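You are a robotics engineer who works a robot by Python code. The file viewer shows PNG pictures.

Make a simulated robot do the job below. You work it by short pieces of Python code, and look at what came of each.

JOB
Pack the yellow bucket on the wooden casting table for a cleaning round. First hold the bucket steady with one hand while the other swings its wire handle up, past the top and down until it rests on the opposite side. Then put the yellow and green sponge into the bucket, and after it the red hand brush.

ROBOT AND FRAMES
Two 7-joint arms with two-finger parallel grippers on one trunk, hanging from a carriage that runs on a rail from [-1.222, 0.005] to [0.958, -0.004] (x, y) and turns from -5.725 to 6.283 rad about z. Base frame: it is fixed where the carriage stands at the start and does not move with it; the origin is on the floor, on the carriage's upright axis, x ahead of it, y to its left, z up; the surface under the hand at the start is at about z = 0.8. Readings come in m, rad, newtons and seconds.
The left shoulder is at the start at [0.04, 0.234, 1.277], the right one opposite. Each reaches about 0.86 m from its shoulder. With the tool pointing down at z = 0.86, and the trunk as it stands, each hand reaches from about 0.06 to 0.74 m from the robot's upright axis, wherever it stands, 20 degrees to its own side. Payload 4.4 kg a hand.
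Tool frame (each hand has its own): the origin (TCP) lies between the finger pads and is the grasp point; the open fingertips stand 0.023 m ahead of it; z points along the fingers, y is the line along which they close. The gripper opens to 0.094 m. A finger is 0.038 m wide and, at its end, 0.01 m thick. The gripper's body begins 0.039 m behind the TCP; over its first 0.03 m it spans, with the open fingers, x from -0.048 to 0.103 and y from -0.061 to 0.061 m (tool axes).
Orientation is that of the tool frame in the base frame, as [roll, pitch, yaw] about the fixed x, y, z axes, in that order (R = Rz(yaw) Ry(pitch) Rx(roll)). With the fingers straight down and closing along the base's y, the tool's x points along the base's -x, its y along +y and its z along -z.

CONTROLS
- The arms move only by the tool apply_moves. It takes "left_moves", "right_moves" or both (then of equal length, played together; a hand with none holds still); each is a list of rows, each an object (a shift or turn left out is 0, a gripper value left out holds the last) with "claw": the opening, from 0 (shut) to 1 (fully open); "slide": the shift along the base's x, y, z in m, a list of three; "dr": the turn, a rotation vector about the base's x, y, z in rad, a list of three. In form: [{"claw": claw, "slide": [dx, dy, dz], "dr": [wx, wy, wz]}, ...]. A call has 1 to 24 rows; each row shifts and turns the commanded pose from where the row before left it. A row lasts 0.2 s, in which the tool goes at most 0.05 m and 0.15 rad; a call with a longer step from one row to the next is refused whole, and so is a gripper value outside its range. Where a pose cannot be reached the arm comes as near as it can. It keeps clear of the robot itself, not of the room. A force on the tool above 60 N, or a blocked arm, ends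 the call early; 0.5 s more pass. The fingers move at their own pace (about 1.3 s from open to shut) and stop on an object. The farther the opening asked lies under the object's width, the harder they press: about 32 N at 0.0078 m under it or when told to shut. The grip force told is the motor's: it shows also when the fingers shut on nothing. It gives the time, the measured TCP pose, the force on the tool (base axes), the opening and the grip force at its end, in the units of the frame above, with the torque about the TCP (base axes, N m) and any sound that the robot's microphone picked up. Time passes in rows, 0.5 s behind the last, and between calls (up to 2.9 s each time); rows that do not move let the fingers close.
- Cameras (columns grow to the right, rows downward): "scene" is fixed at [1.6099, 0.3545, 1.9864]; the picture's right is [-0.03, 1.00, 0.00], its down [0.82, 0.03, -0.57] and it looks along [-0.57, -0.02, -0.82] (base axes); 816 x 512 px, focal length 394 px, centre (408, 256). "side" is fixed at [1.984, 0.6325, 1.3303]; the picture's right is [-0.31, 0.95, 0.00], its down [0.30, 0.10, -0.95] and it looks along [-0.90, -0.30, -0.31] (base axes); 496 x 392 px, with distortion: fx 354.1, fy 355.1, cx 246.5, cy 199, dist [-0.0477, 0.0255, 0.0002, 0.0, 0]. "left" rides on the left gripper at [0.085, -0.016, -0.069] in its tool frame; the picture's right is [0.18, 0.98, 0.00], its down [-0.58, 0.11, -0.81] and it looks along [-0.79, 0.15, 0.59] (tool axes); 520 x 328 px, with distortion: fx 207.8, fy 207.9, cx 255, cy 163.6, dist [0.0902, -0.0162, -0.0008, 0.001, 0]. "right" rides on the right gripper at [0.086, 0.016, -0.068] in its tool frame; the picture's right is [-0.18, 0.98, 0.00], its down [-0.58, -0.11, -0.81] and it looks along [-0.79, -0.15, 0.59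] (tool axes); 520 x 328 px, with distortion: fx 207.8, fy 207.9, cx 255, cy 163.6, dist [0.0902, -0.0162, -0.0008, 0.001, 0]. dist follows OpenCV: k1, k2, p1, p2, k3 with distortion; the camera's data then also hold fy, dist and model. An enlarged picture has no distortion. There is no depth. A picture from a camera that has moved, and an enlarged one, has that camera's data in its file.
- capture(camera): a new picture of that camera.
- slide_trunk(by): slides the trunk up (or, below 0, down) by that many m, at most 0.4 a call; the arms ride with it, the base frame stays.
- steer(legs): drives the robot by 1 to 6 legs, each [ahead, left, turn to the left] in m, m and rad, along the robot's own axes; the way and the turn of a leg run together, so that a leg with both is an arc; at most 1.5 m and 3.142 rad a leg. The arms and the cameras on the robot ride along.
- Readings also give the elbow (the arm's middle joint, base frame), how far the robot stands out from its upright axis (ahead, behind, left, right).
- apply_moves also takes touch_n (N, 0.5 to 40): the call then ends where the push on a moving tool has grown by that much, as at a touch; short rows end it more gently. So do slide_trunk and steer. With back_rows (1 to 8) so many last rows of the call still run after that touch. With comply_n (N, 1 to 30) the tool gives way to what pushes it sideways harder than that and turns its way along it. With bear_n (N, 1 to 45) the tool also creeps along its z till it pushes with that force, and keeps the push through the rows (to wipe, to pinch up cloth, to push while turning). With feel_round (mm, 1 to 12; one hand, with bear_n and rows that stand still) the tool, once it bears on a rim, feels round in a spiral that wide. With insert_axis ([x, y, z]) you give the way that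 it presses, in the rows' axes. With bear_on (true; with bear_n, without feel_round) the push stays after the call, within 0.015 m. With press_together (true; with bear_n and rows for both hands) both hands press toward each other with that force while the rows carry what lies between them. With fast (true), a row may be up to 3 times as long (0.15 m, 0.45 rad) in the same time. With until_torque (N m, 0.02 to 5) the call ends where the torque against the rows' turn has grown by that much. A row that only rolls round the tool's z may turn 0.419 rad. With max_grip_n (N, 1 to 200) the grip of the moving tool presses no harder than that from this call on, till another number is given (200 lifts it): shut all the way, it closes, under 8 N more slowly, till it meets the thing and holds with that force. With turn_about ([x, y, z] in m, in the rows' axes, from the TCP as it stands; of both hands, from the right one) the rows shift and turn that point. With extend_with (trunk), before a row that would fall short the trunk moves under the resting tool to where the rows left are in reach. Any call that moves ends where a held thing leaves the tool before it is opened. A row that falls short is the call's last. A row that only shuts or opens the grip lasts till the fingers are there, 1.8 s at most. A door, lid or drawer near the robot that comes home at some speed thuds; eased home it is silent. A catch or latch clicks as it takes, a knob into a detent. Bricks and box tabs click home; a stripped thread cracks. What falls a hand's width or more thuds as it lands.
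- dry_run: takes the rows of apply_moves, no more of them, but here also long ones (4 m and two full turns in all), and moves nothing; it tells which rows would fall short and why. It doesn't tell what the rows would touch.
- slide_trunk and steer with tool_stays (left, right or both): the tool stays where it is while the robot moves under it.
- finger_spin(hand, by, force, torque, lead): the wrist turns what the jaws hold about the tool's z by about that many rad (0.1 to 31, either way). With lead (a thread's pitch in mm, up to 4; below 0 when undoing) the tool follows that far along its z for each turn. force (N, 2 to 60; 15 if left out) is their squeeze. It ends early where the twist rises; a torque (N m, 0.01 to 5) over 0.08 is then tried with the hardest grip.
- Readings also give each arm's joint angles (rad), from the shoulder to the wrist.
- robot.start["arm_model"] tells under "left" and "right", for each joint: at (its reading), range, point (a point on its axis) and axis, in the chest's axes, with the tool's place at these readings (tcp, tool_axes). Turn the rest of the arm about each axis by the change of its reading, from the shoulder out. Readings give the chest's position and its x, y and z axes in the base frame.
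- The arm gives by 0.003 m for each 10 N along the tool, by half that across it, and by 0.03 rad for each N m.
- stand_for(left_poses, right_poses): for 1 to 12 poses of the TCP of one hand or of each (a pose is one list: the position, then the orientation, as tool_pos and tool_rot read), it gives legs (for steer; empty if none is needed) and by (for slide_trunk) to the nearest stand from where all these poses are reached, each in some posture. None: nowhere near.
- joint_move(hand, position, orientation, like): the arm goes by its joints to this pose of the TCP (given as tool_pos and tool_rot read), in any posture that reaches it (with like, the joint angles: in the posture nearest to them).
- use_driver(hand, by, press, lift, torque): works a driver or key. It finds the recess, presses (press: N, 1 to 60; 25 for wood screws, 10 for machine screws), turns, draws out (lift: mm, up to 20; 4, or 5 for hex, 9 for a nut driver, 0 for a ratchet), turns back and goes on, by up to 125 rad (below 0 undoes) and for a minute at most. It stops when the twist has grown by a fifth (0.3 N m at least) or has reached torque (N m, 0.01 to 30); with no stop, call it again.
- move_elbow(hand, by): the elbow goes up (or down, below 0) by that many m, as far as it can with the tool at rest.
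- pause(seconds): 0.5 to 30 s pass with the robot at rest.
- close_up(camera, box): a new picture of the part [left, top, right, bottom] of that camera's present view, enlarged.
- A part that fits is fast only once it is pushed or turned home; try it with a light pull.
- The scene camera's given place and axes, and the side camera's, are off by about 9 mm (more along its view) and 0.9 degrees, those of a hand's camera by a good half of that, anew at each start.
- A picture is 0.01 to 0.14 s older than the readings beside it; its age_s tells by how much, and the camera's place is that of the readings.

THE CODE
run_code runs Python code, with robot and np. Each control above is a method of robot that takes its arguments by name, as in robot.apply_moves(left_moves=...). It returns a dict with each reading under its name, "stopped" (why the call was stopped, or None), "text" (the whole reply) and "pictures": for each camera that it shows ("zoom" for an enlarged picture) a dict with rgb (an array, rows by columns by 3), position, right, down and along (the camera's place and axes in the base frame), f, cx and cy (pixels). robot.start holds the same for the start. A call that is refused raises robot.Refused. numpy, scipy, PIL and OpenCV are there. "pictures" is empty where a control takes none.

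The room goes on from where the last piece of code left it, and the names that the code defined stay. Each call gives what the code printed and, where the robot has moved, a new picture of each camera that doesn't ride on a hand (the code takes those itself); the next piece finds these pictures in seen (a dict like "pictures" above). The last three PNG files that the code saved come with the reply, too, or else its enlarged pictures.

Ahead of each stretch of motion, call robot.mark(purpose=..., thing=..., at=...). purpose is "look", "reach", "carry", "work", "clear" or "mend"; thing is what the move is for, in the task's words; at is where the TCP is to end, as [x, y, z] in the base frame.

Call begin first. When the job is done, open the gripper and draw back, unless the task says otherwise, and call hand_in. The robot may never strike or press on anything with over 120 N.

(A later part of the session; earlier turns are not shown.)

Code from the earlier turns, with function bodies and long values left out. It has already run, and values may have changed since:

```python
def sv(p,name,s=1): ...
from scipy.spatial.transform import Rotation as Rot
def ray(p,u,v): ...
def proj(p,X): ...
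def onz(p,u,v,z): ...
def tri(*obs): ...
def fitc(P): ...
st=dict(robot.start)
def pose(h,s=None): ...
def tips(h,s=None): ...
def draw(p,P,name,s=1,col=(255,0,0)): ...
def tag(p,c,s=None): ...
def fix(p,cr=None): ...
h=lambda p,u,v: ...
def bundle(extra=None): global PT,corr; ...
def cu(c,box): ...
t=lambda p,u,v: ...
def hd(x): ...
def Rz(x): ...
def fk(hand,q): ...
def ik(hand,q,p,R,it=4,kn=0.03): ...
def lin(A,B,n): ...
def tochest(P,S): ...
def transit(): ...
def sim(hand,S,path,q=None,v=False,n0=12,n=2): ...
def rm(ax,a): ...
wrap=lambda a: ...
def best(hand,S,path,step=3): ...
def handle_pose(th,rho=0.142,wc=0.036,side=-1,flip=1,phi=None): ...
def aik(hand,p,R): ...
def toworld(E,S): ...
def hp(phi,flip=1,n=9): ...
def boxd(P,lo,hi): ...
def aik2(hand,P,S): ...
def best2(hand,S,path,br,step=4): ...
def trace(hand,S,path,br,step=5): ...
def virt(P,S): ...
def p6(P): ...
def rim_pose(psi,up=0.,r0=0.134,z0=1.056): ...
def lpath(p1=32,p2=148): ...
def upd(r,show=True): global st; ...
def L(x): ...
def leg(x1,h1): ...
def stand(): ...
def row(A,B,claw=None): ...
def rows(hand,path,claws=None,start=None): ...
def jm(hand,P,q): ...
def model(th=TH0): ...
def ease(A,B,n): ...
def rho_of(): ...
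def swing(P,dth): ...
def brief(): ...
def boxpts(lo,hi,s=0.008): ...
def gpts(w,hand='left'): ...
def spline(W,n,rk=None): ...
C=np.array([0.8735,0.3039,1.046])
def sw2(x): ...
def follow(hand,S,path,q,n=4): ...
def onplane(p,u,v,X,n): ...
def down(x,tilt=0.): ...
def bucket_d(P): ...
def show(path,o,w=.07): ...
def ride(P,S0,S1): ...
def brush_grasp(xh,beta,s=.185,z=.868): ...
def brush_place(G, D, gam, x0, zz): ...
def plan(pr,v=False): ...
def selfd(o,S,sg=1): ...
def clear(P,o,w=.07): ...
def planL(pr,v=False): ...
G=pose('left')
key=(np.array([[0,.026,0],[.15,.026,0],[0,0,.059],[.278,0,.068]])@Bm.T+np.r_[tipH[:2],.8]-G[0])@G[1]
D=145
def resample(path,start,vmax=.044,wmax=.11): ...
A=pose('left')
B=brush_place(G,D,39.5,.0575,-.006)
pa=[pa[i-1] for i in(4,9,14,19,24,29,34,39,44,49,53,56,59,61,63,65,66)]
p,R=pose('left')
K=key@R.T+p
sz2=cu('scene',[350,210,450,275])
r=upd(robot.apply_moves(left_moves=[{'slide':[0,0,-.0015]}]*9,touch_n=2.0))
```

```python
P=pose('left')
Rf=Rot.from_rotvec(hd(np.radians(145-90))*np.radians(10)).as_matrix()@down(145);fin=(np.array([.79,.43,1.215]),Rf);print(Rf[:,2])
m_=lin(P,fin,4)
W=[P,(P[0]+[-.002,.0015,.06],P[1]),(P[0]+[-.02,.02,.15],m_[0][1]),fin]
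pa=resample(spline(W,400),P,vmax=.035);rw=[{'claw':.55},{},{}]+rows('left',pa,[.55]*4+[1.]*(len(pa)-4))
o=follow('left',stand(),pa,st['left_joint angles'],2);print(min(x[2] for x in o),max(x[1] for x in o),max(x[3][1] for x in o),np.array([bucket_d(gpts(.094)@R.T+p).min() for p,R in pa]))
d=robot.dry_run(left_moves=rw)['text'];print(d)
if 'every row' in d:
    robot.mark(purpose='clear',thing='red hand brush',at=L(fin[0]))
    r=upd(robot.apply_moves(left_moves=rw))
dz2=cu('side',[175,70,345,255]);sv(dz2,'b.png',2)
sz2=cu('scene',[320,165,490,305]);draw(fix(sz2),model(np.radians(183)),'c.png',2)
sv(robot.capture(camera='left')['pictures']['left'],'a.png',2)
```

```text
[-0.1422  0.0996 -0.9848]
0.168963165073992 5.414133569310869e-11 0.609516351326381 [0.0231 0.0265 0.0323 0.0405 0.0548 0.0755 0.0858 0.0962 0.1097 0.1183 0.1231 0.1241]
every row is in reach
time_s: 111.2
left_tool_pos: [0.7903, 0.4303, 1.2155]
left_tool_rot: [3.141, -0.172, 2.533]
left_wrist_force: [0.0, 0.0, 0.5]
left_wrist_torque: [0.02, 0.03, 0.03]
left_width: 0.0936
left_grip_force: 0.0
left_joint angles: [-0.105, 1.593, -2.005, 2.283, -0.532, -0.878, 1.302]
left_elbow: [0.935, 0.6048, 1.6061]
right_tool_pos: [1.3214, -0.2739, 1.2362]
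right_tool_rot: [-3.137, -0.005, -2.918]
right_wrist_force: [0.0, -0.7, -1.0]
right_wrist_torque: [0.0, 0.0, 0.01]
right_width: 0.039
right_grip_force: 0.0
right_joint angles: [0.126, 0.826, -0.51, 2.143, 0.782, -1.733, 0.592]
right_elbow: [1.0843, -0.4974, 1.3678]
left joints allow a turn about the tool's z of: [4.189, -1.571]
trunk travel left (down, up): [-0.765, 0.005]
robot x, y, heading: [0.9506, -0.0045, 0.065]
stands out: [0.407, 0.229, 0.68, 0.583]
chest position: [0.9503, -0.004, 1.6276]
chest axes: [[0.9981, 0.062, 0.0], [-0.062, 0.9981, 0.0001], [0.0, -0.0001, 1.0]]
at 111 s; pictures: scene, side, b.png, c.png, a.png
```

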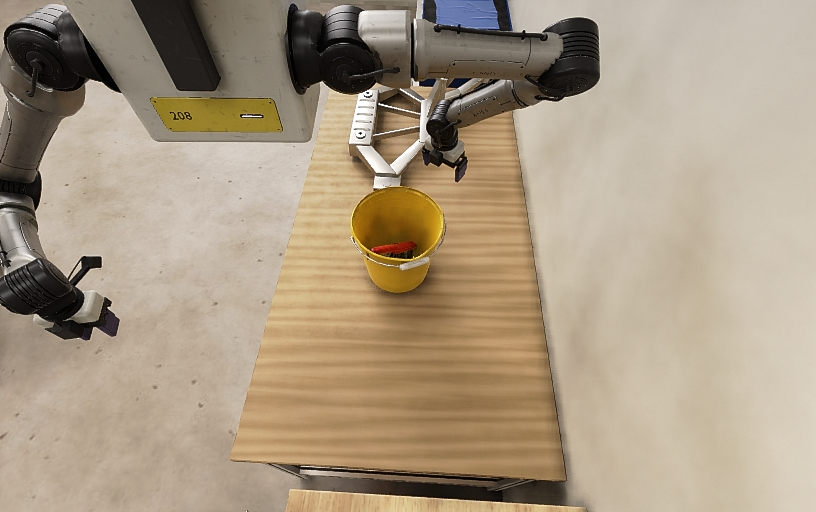

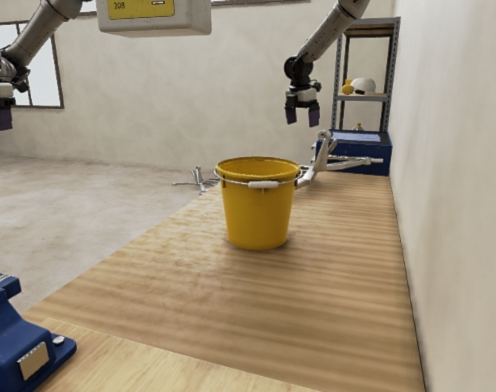

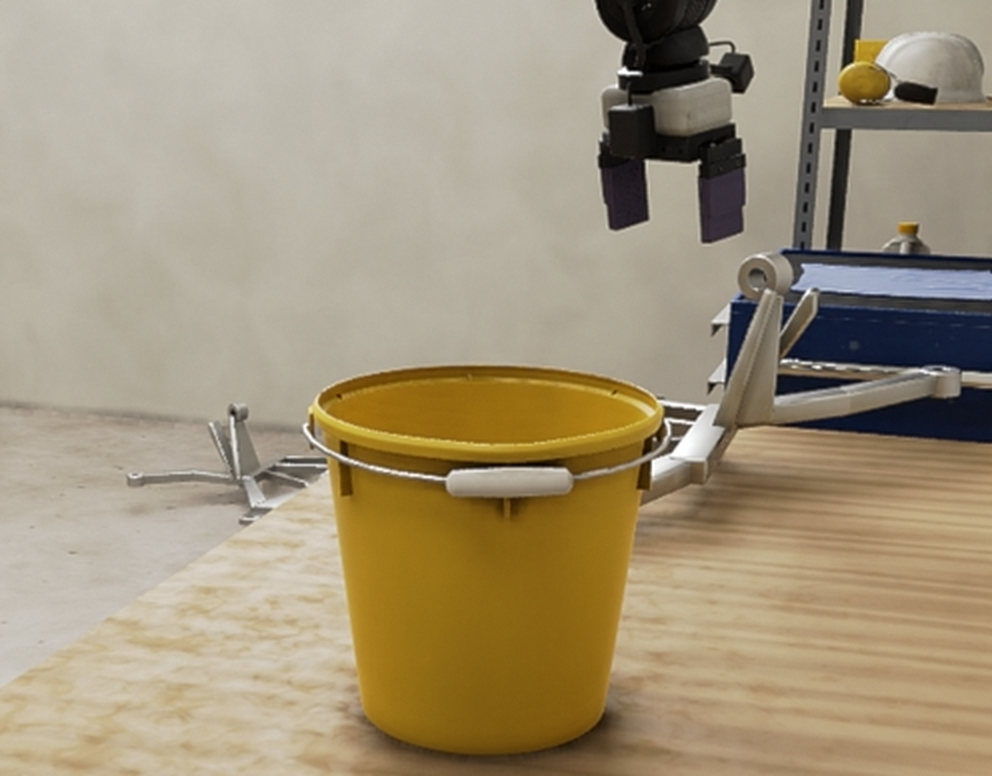

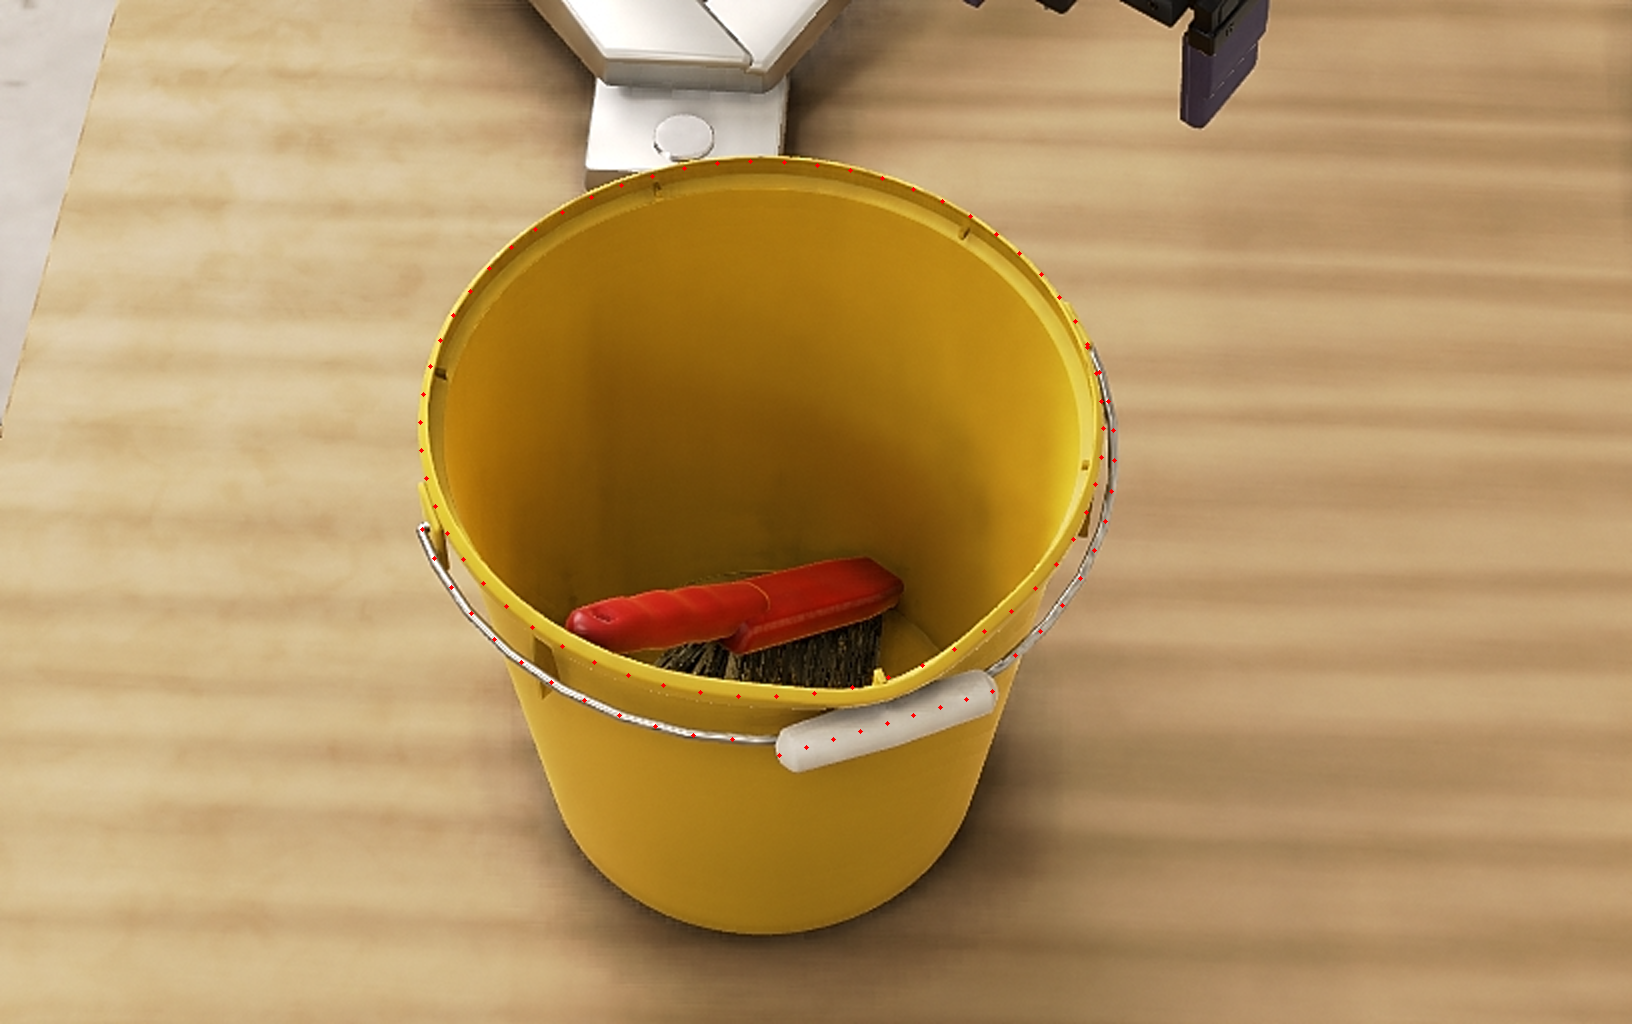

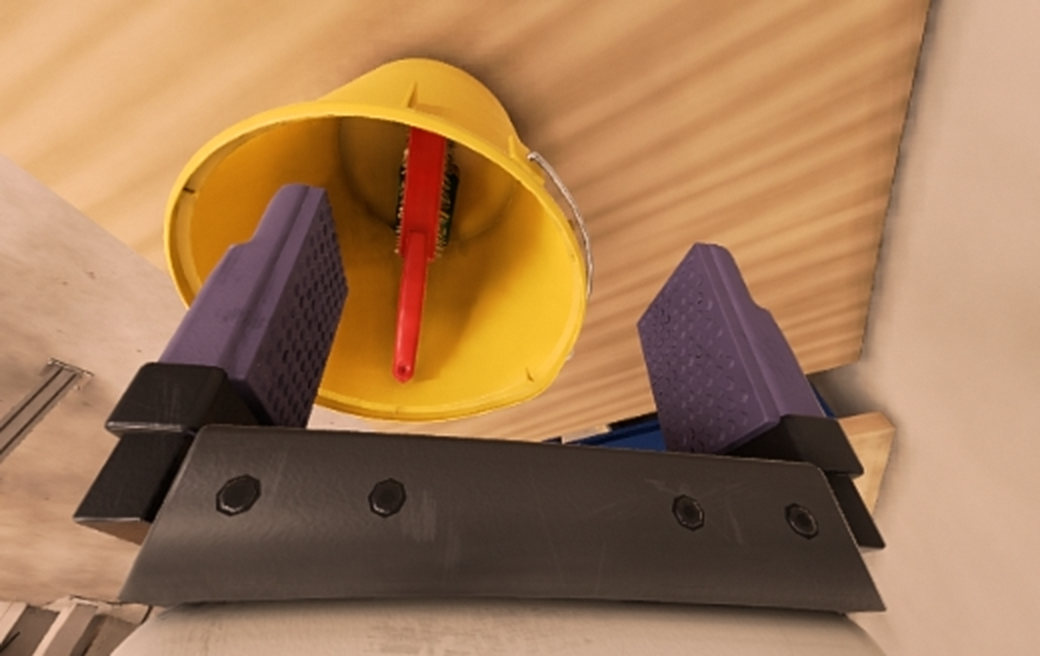

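```python
robot.mark(purpose='clear',thing='yellow bucket',at=L(st['right_tool_pos']))
r=upd(robot.apply_moves(right_moves=[{'claw':1.}]),False);print(r['stopped'],st['right_width'],st['left_width'])
sv(cu('left',[150,50,280,200]),'a.png',3)
```

```text
None 0.094 0.0936
at 113 s; pictures: scene, side, a.png
```

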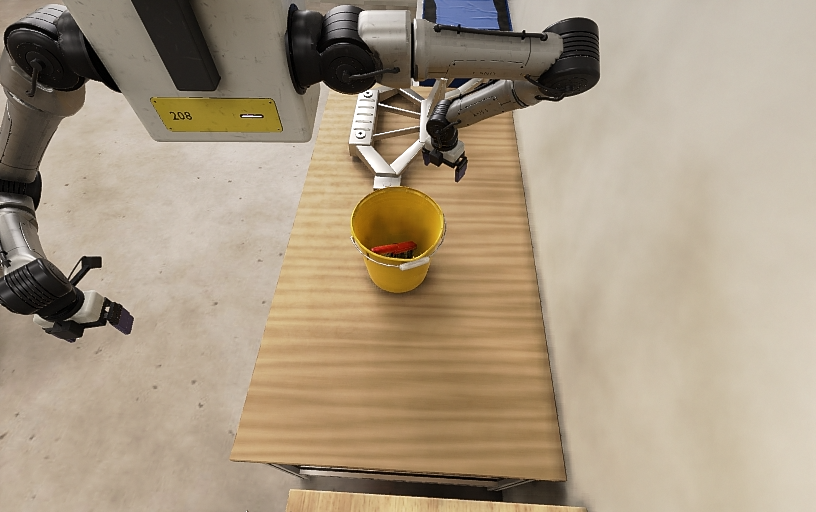

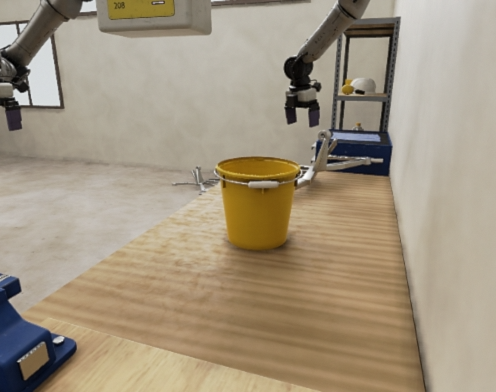

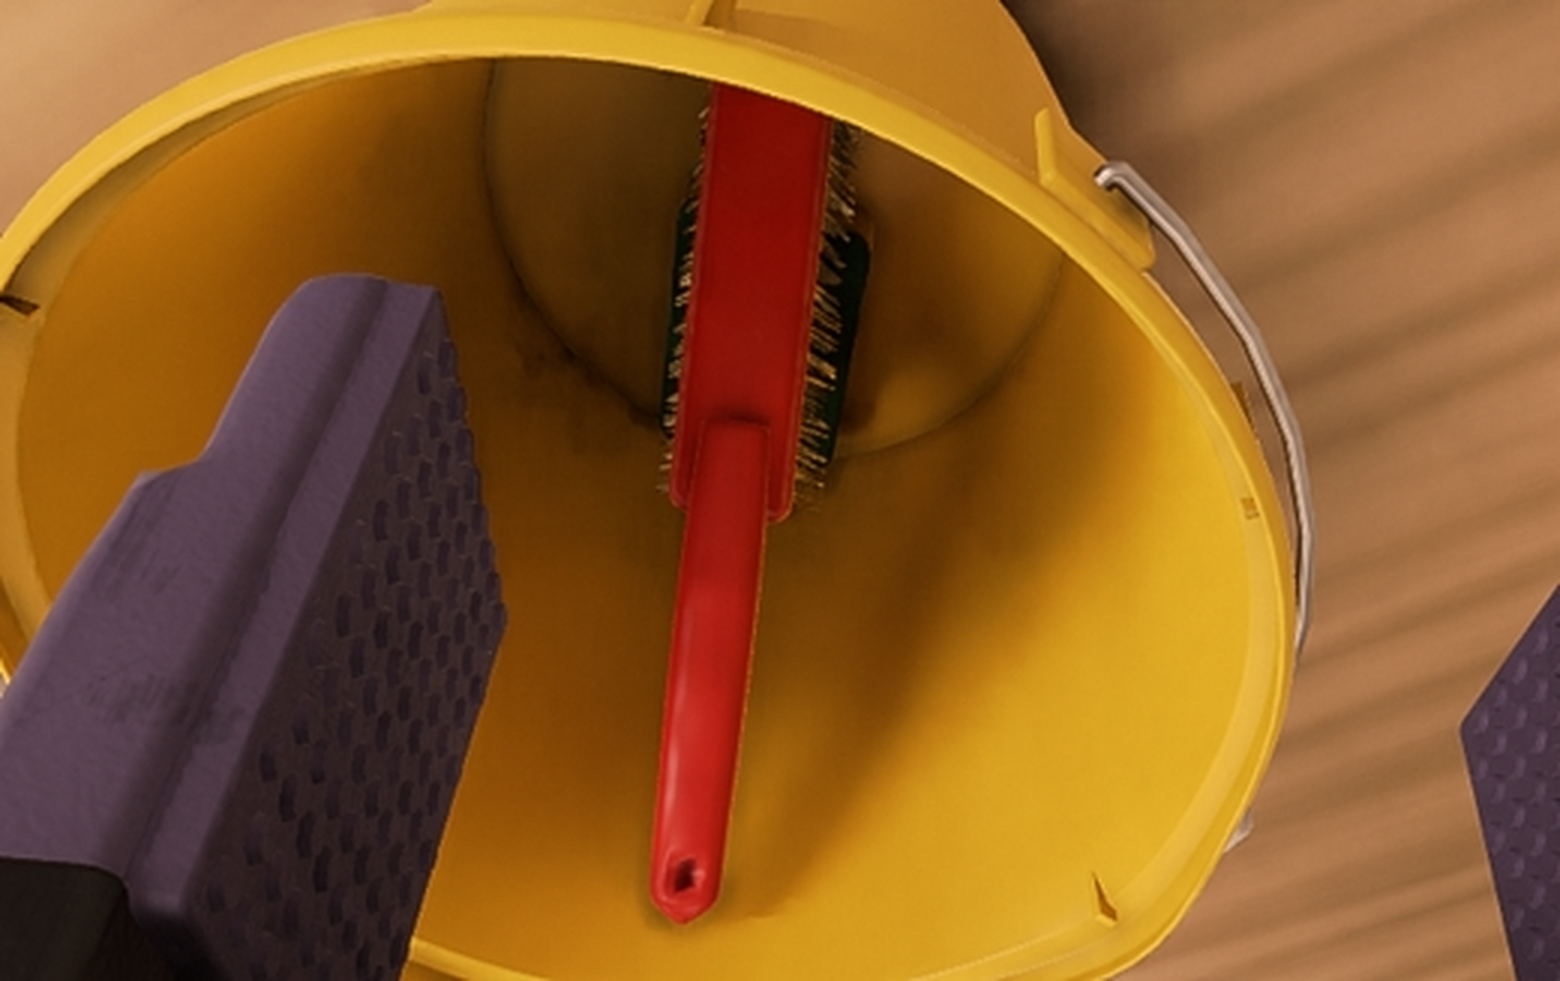

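Request:
hand_in()

```text
Handed in.
```

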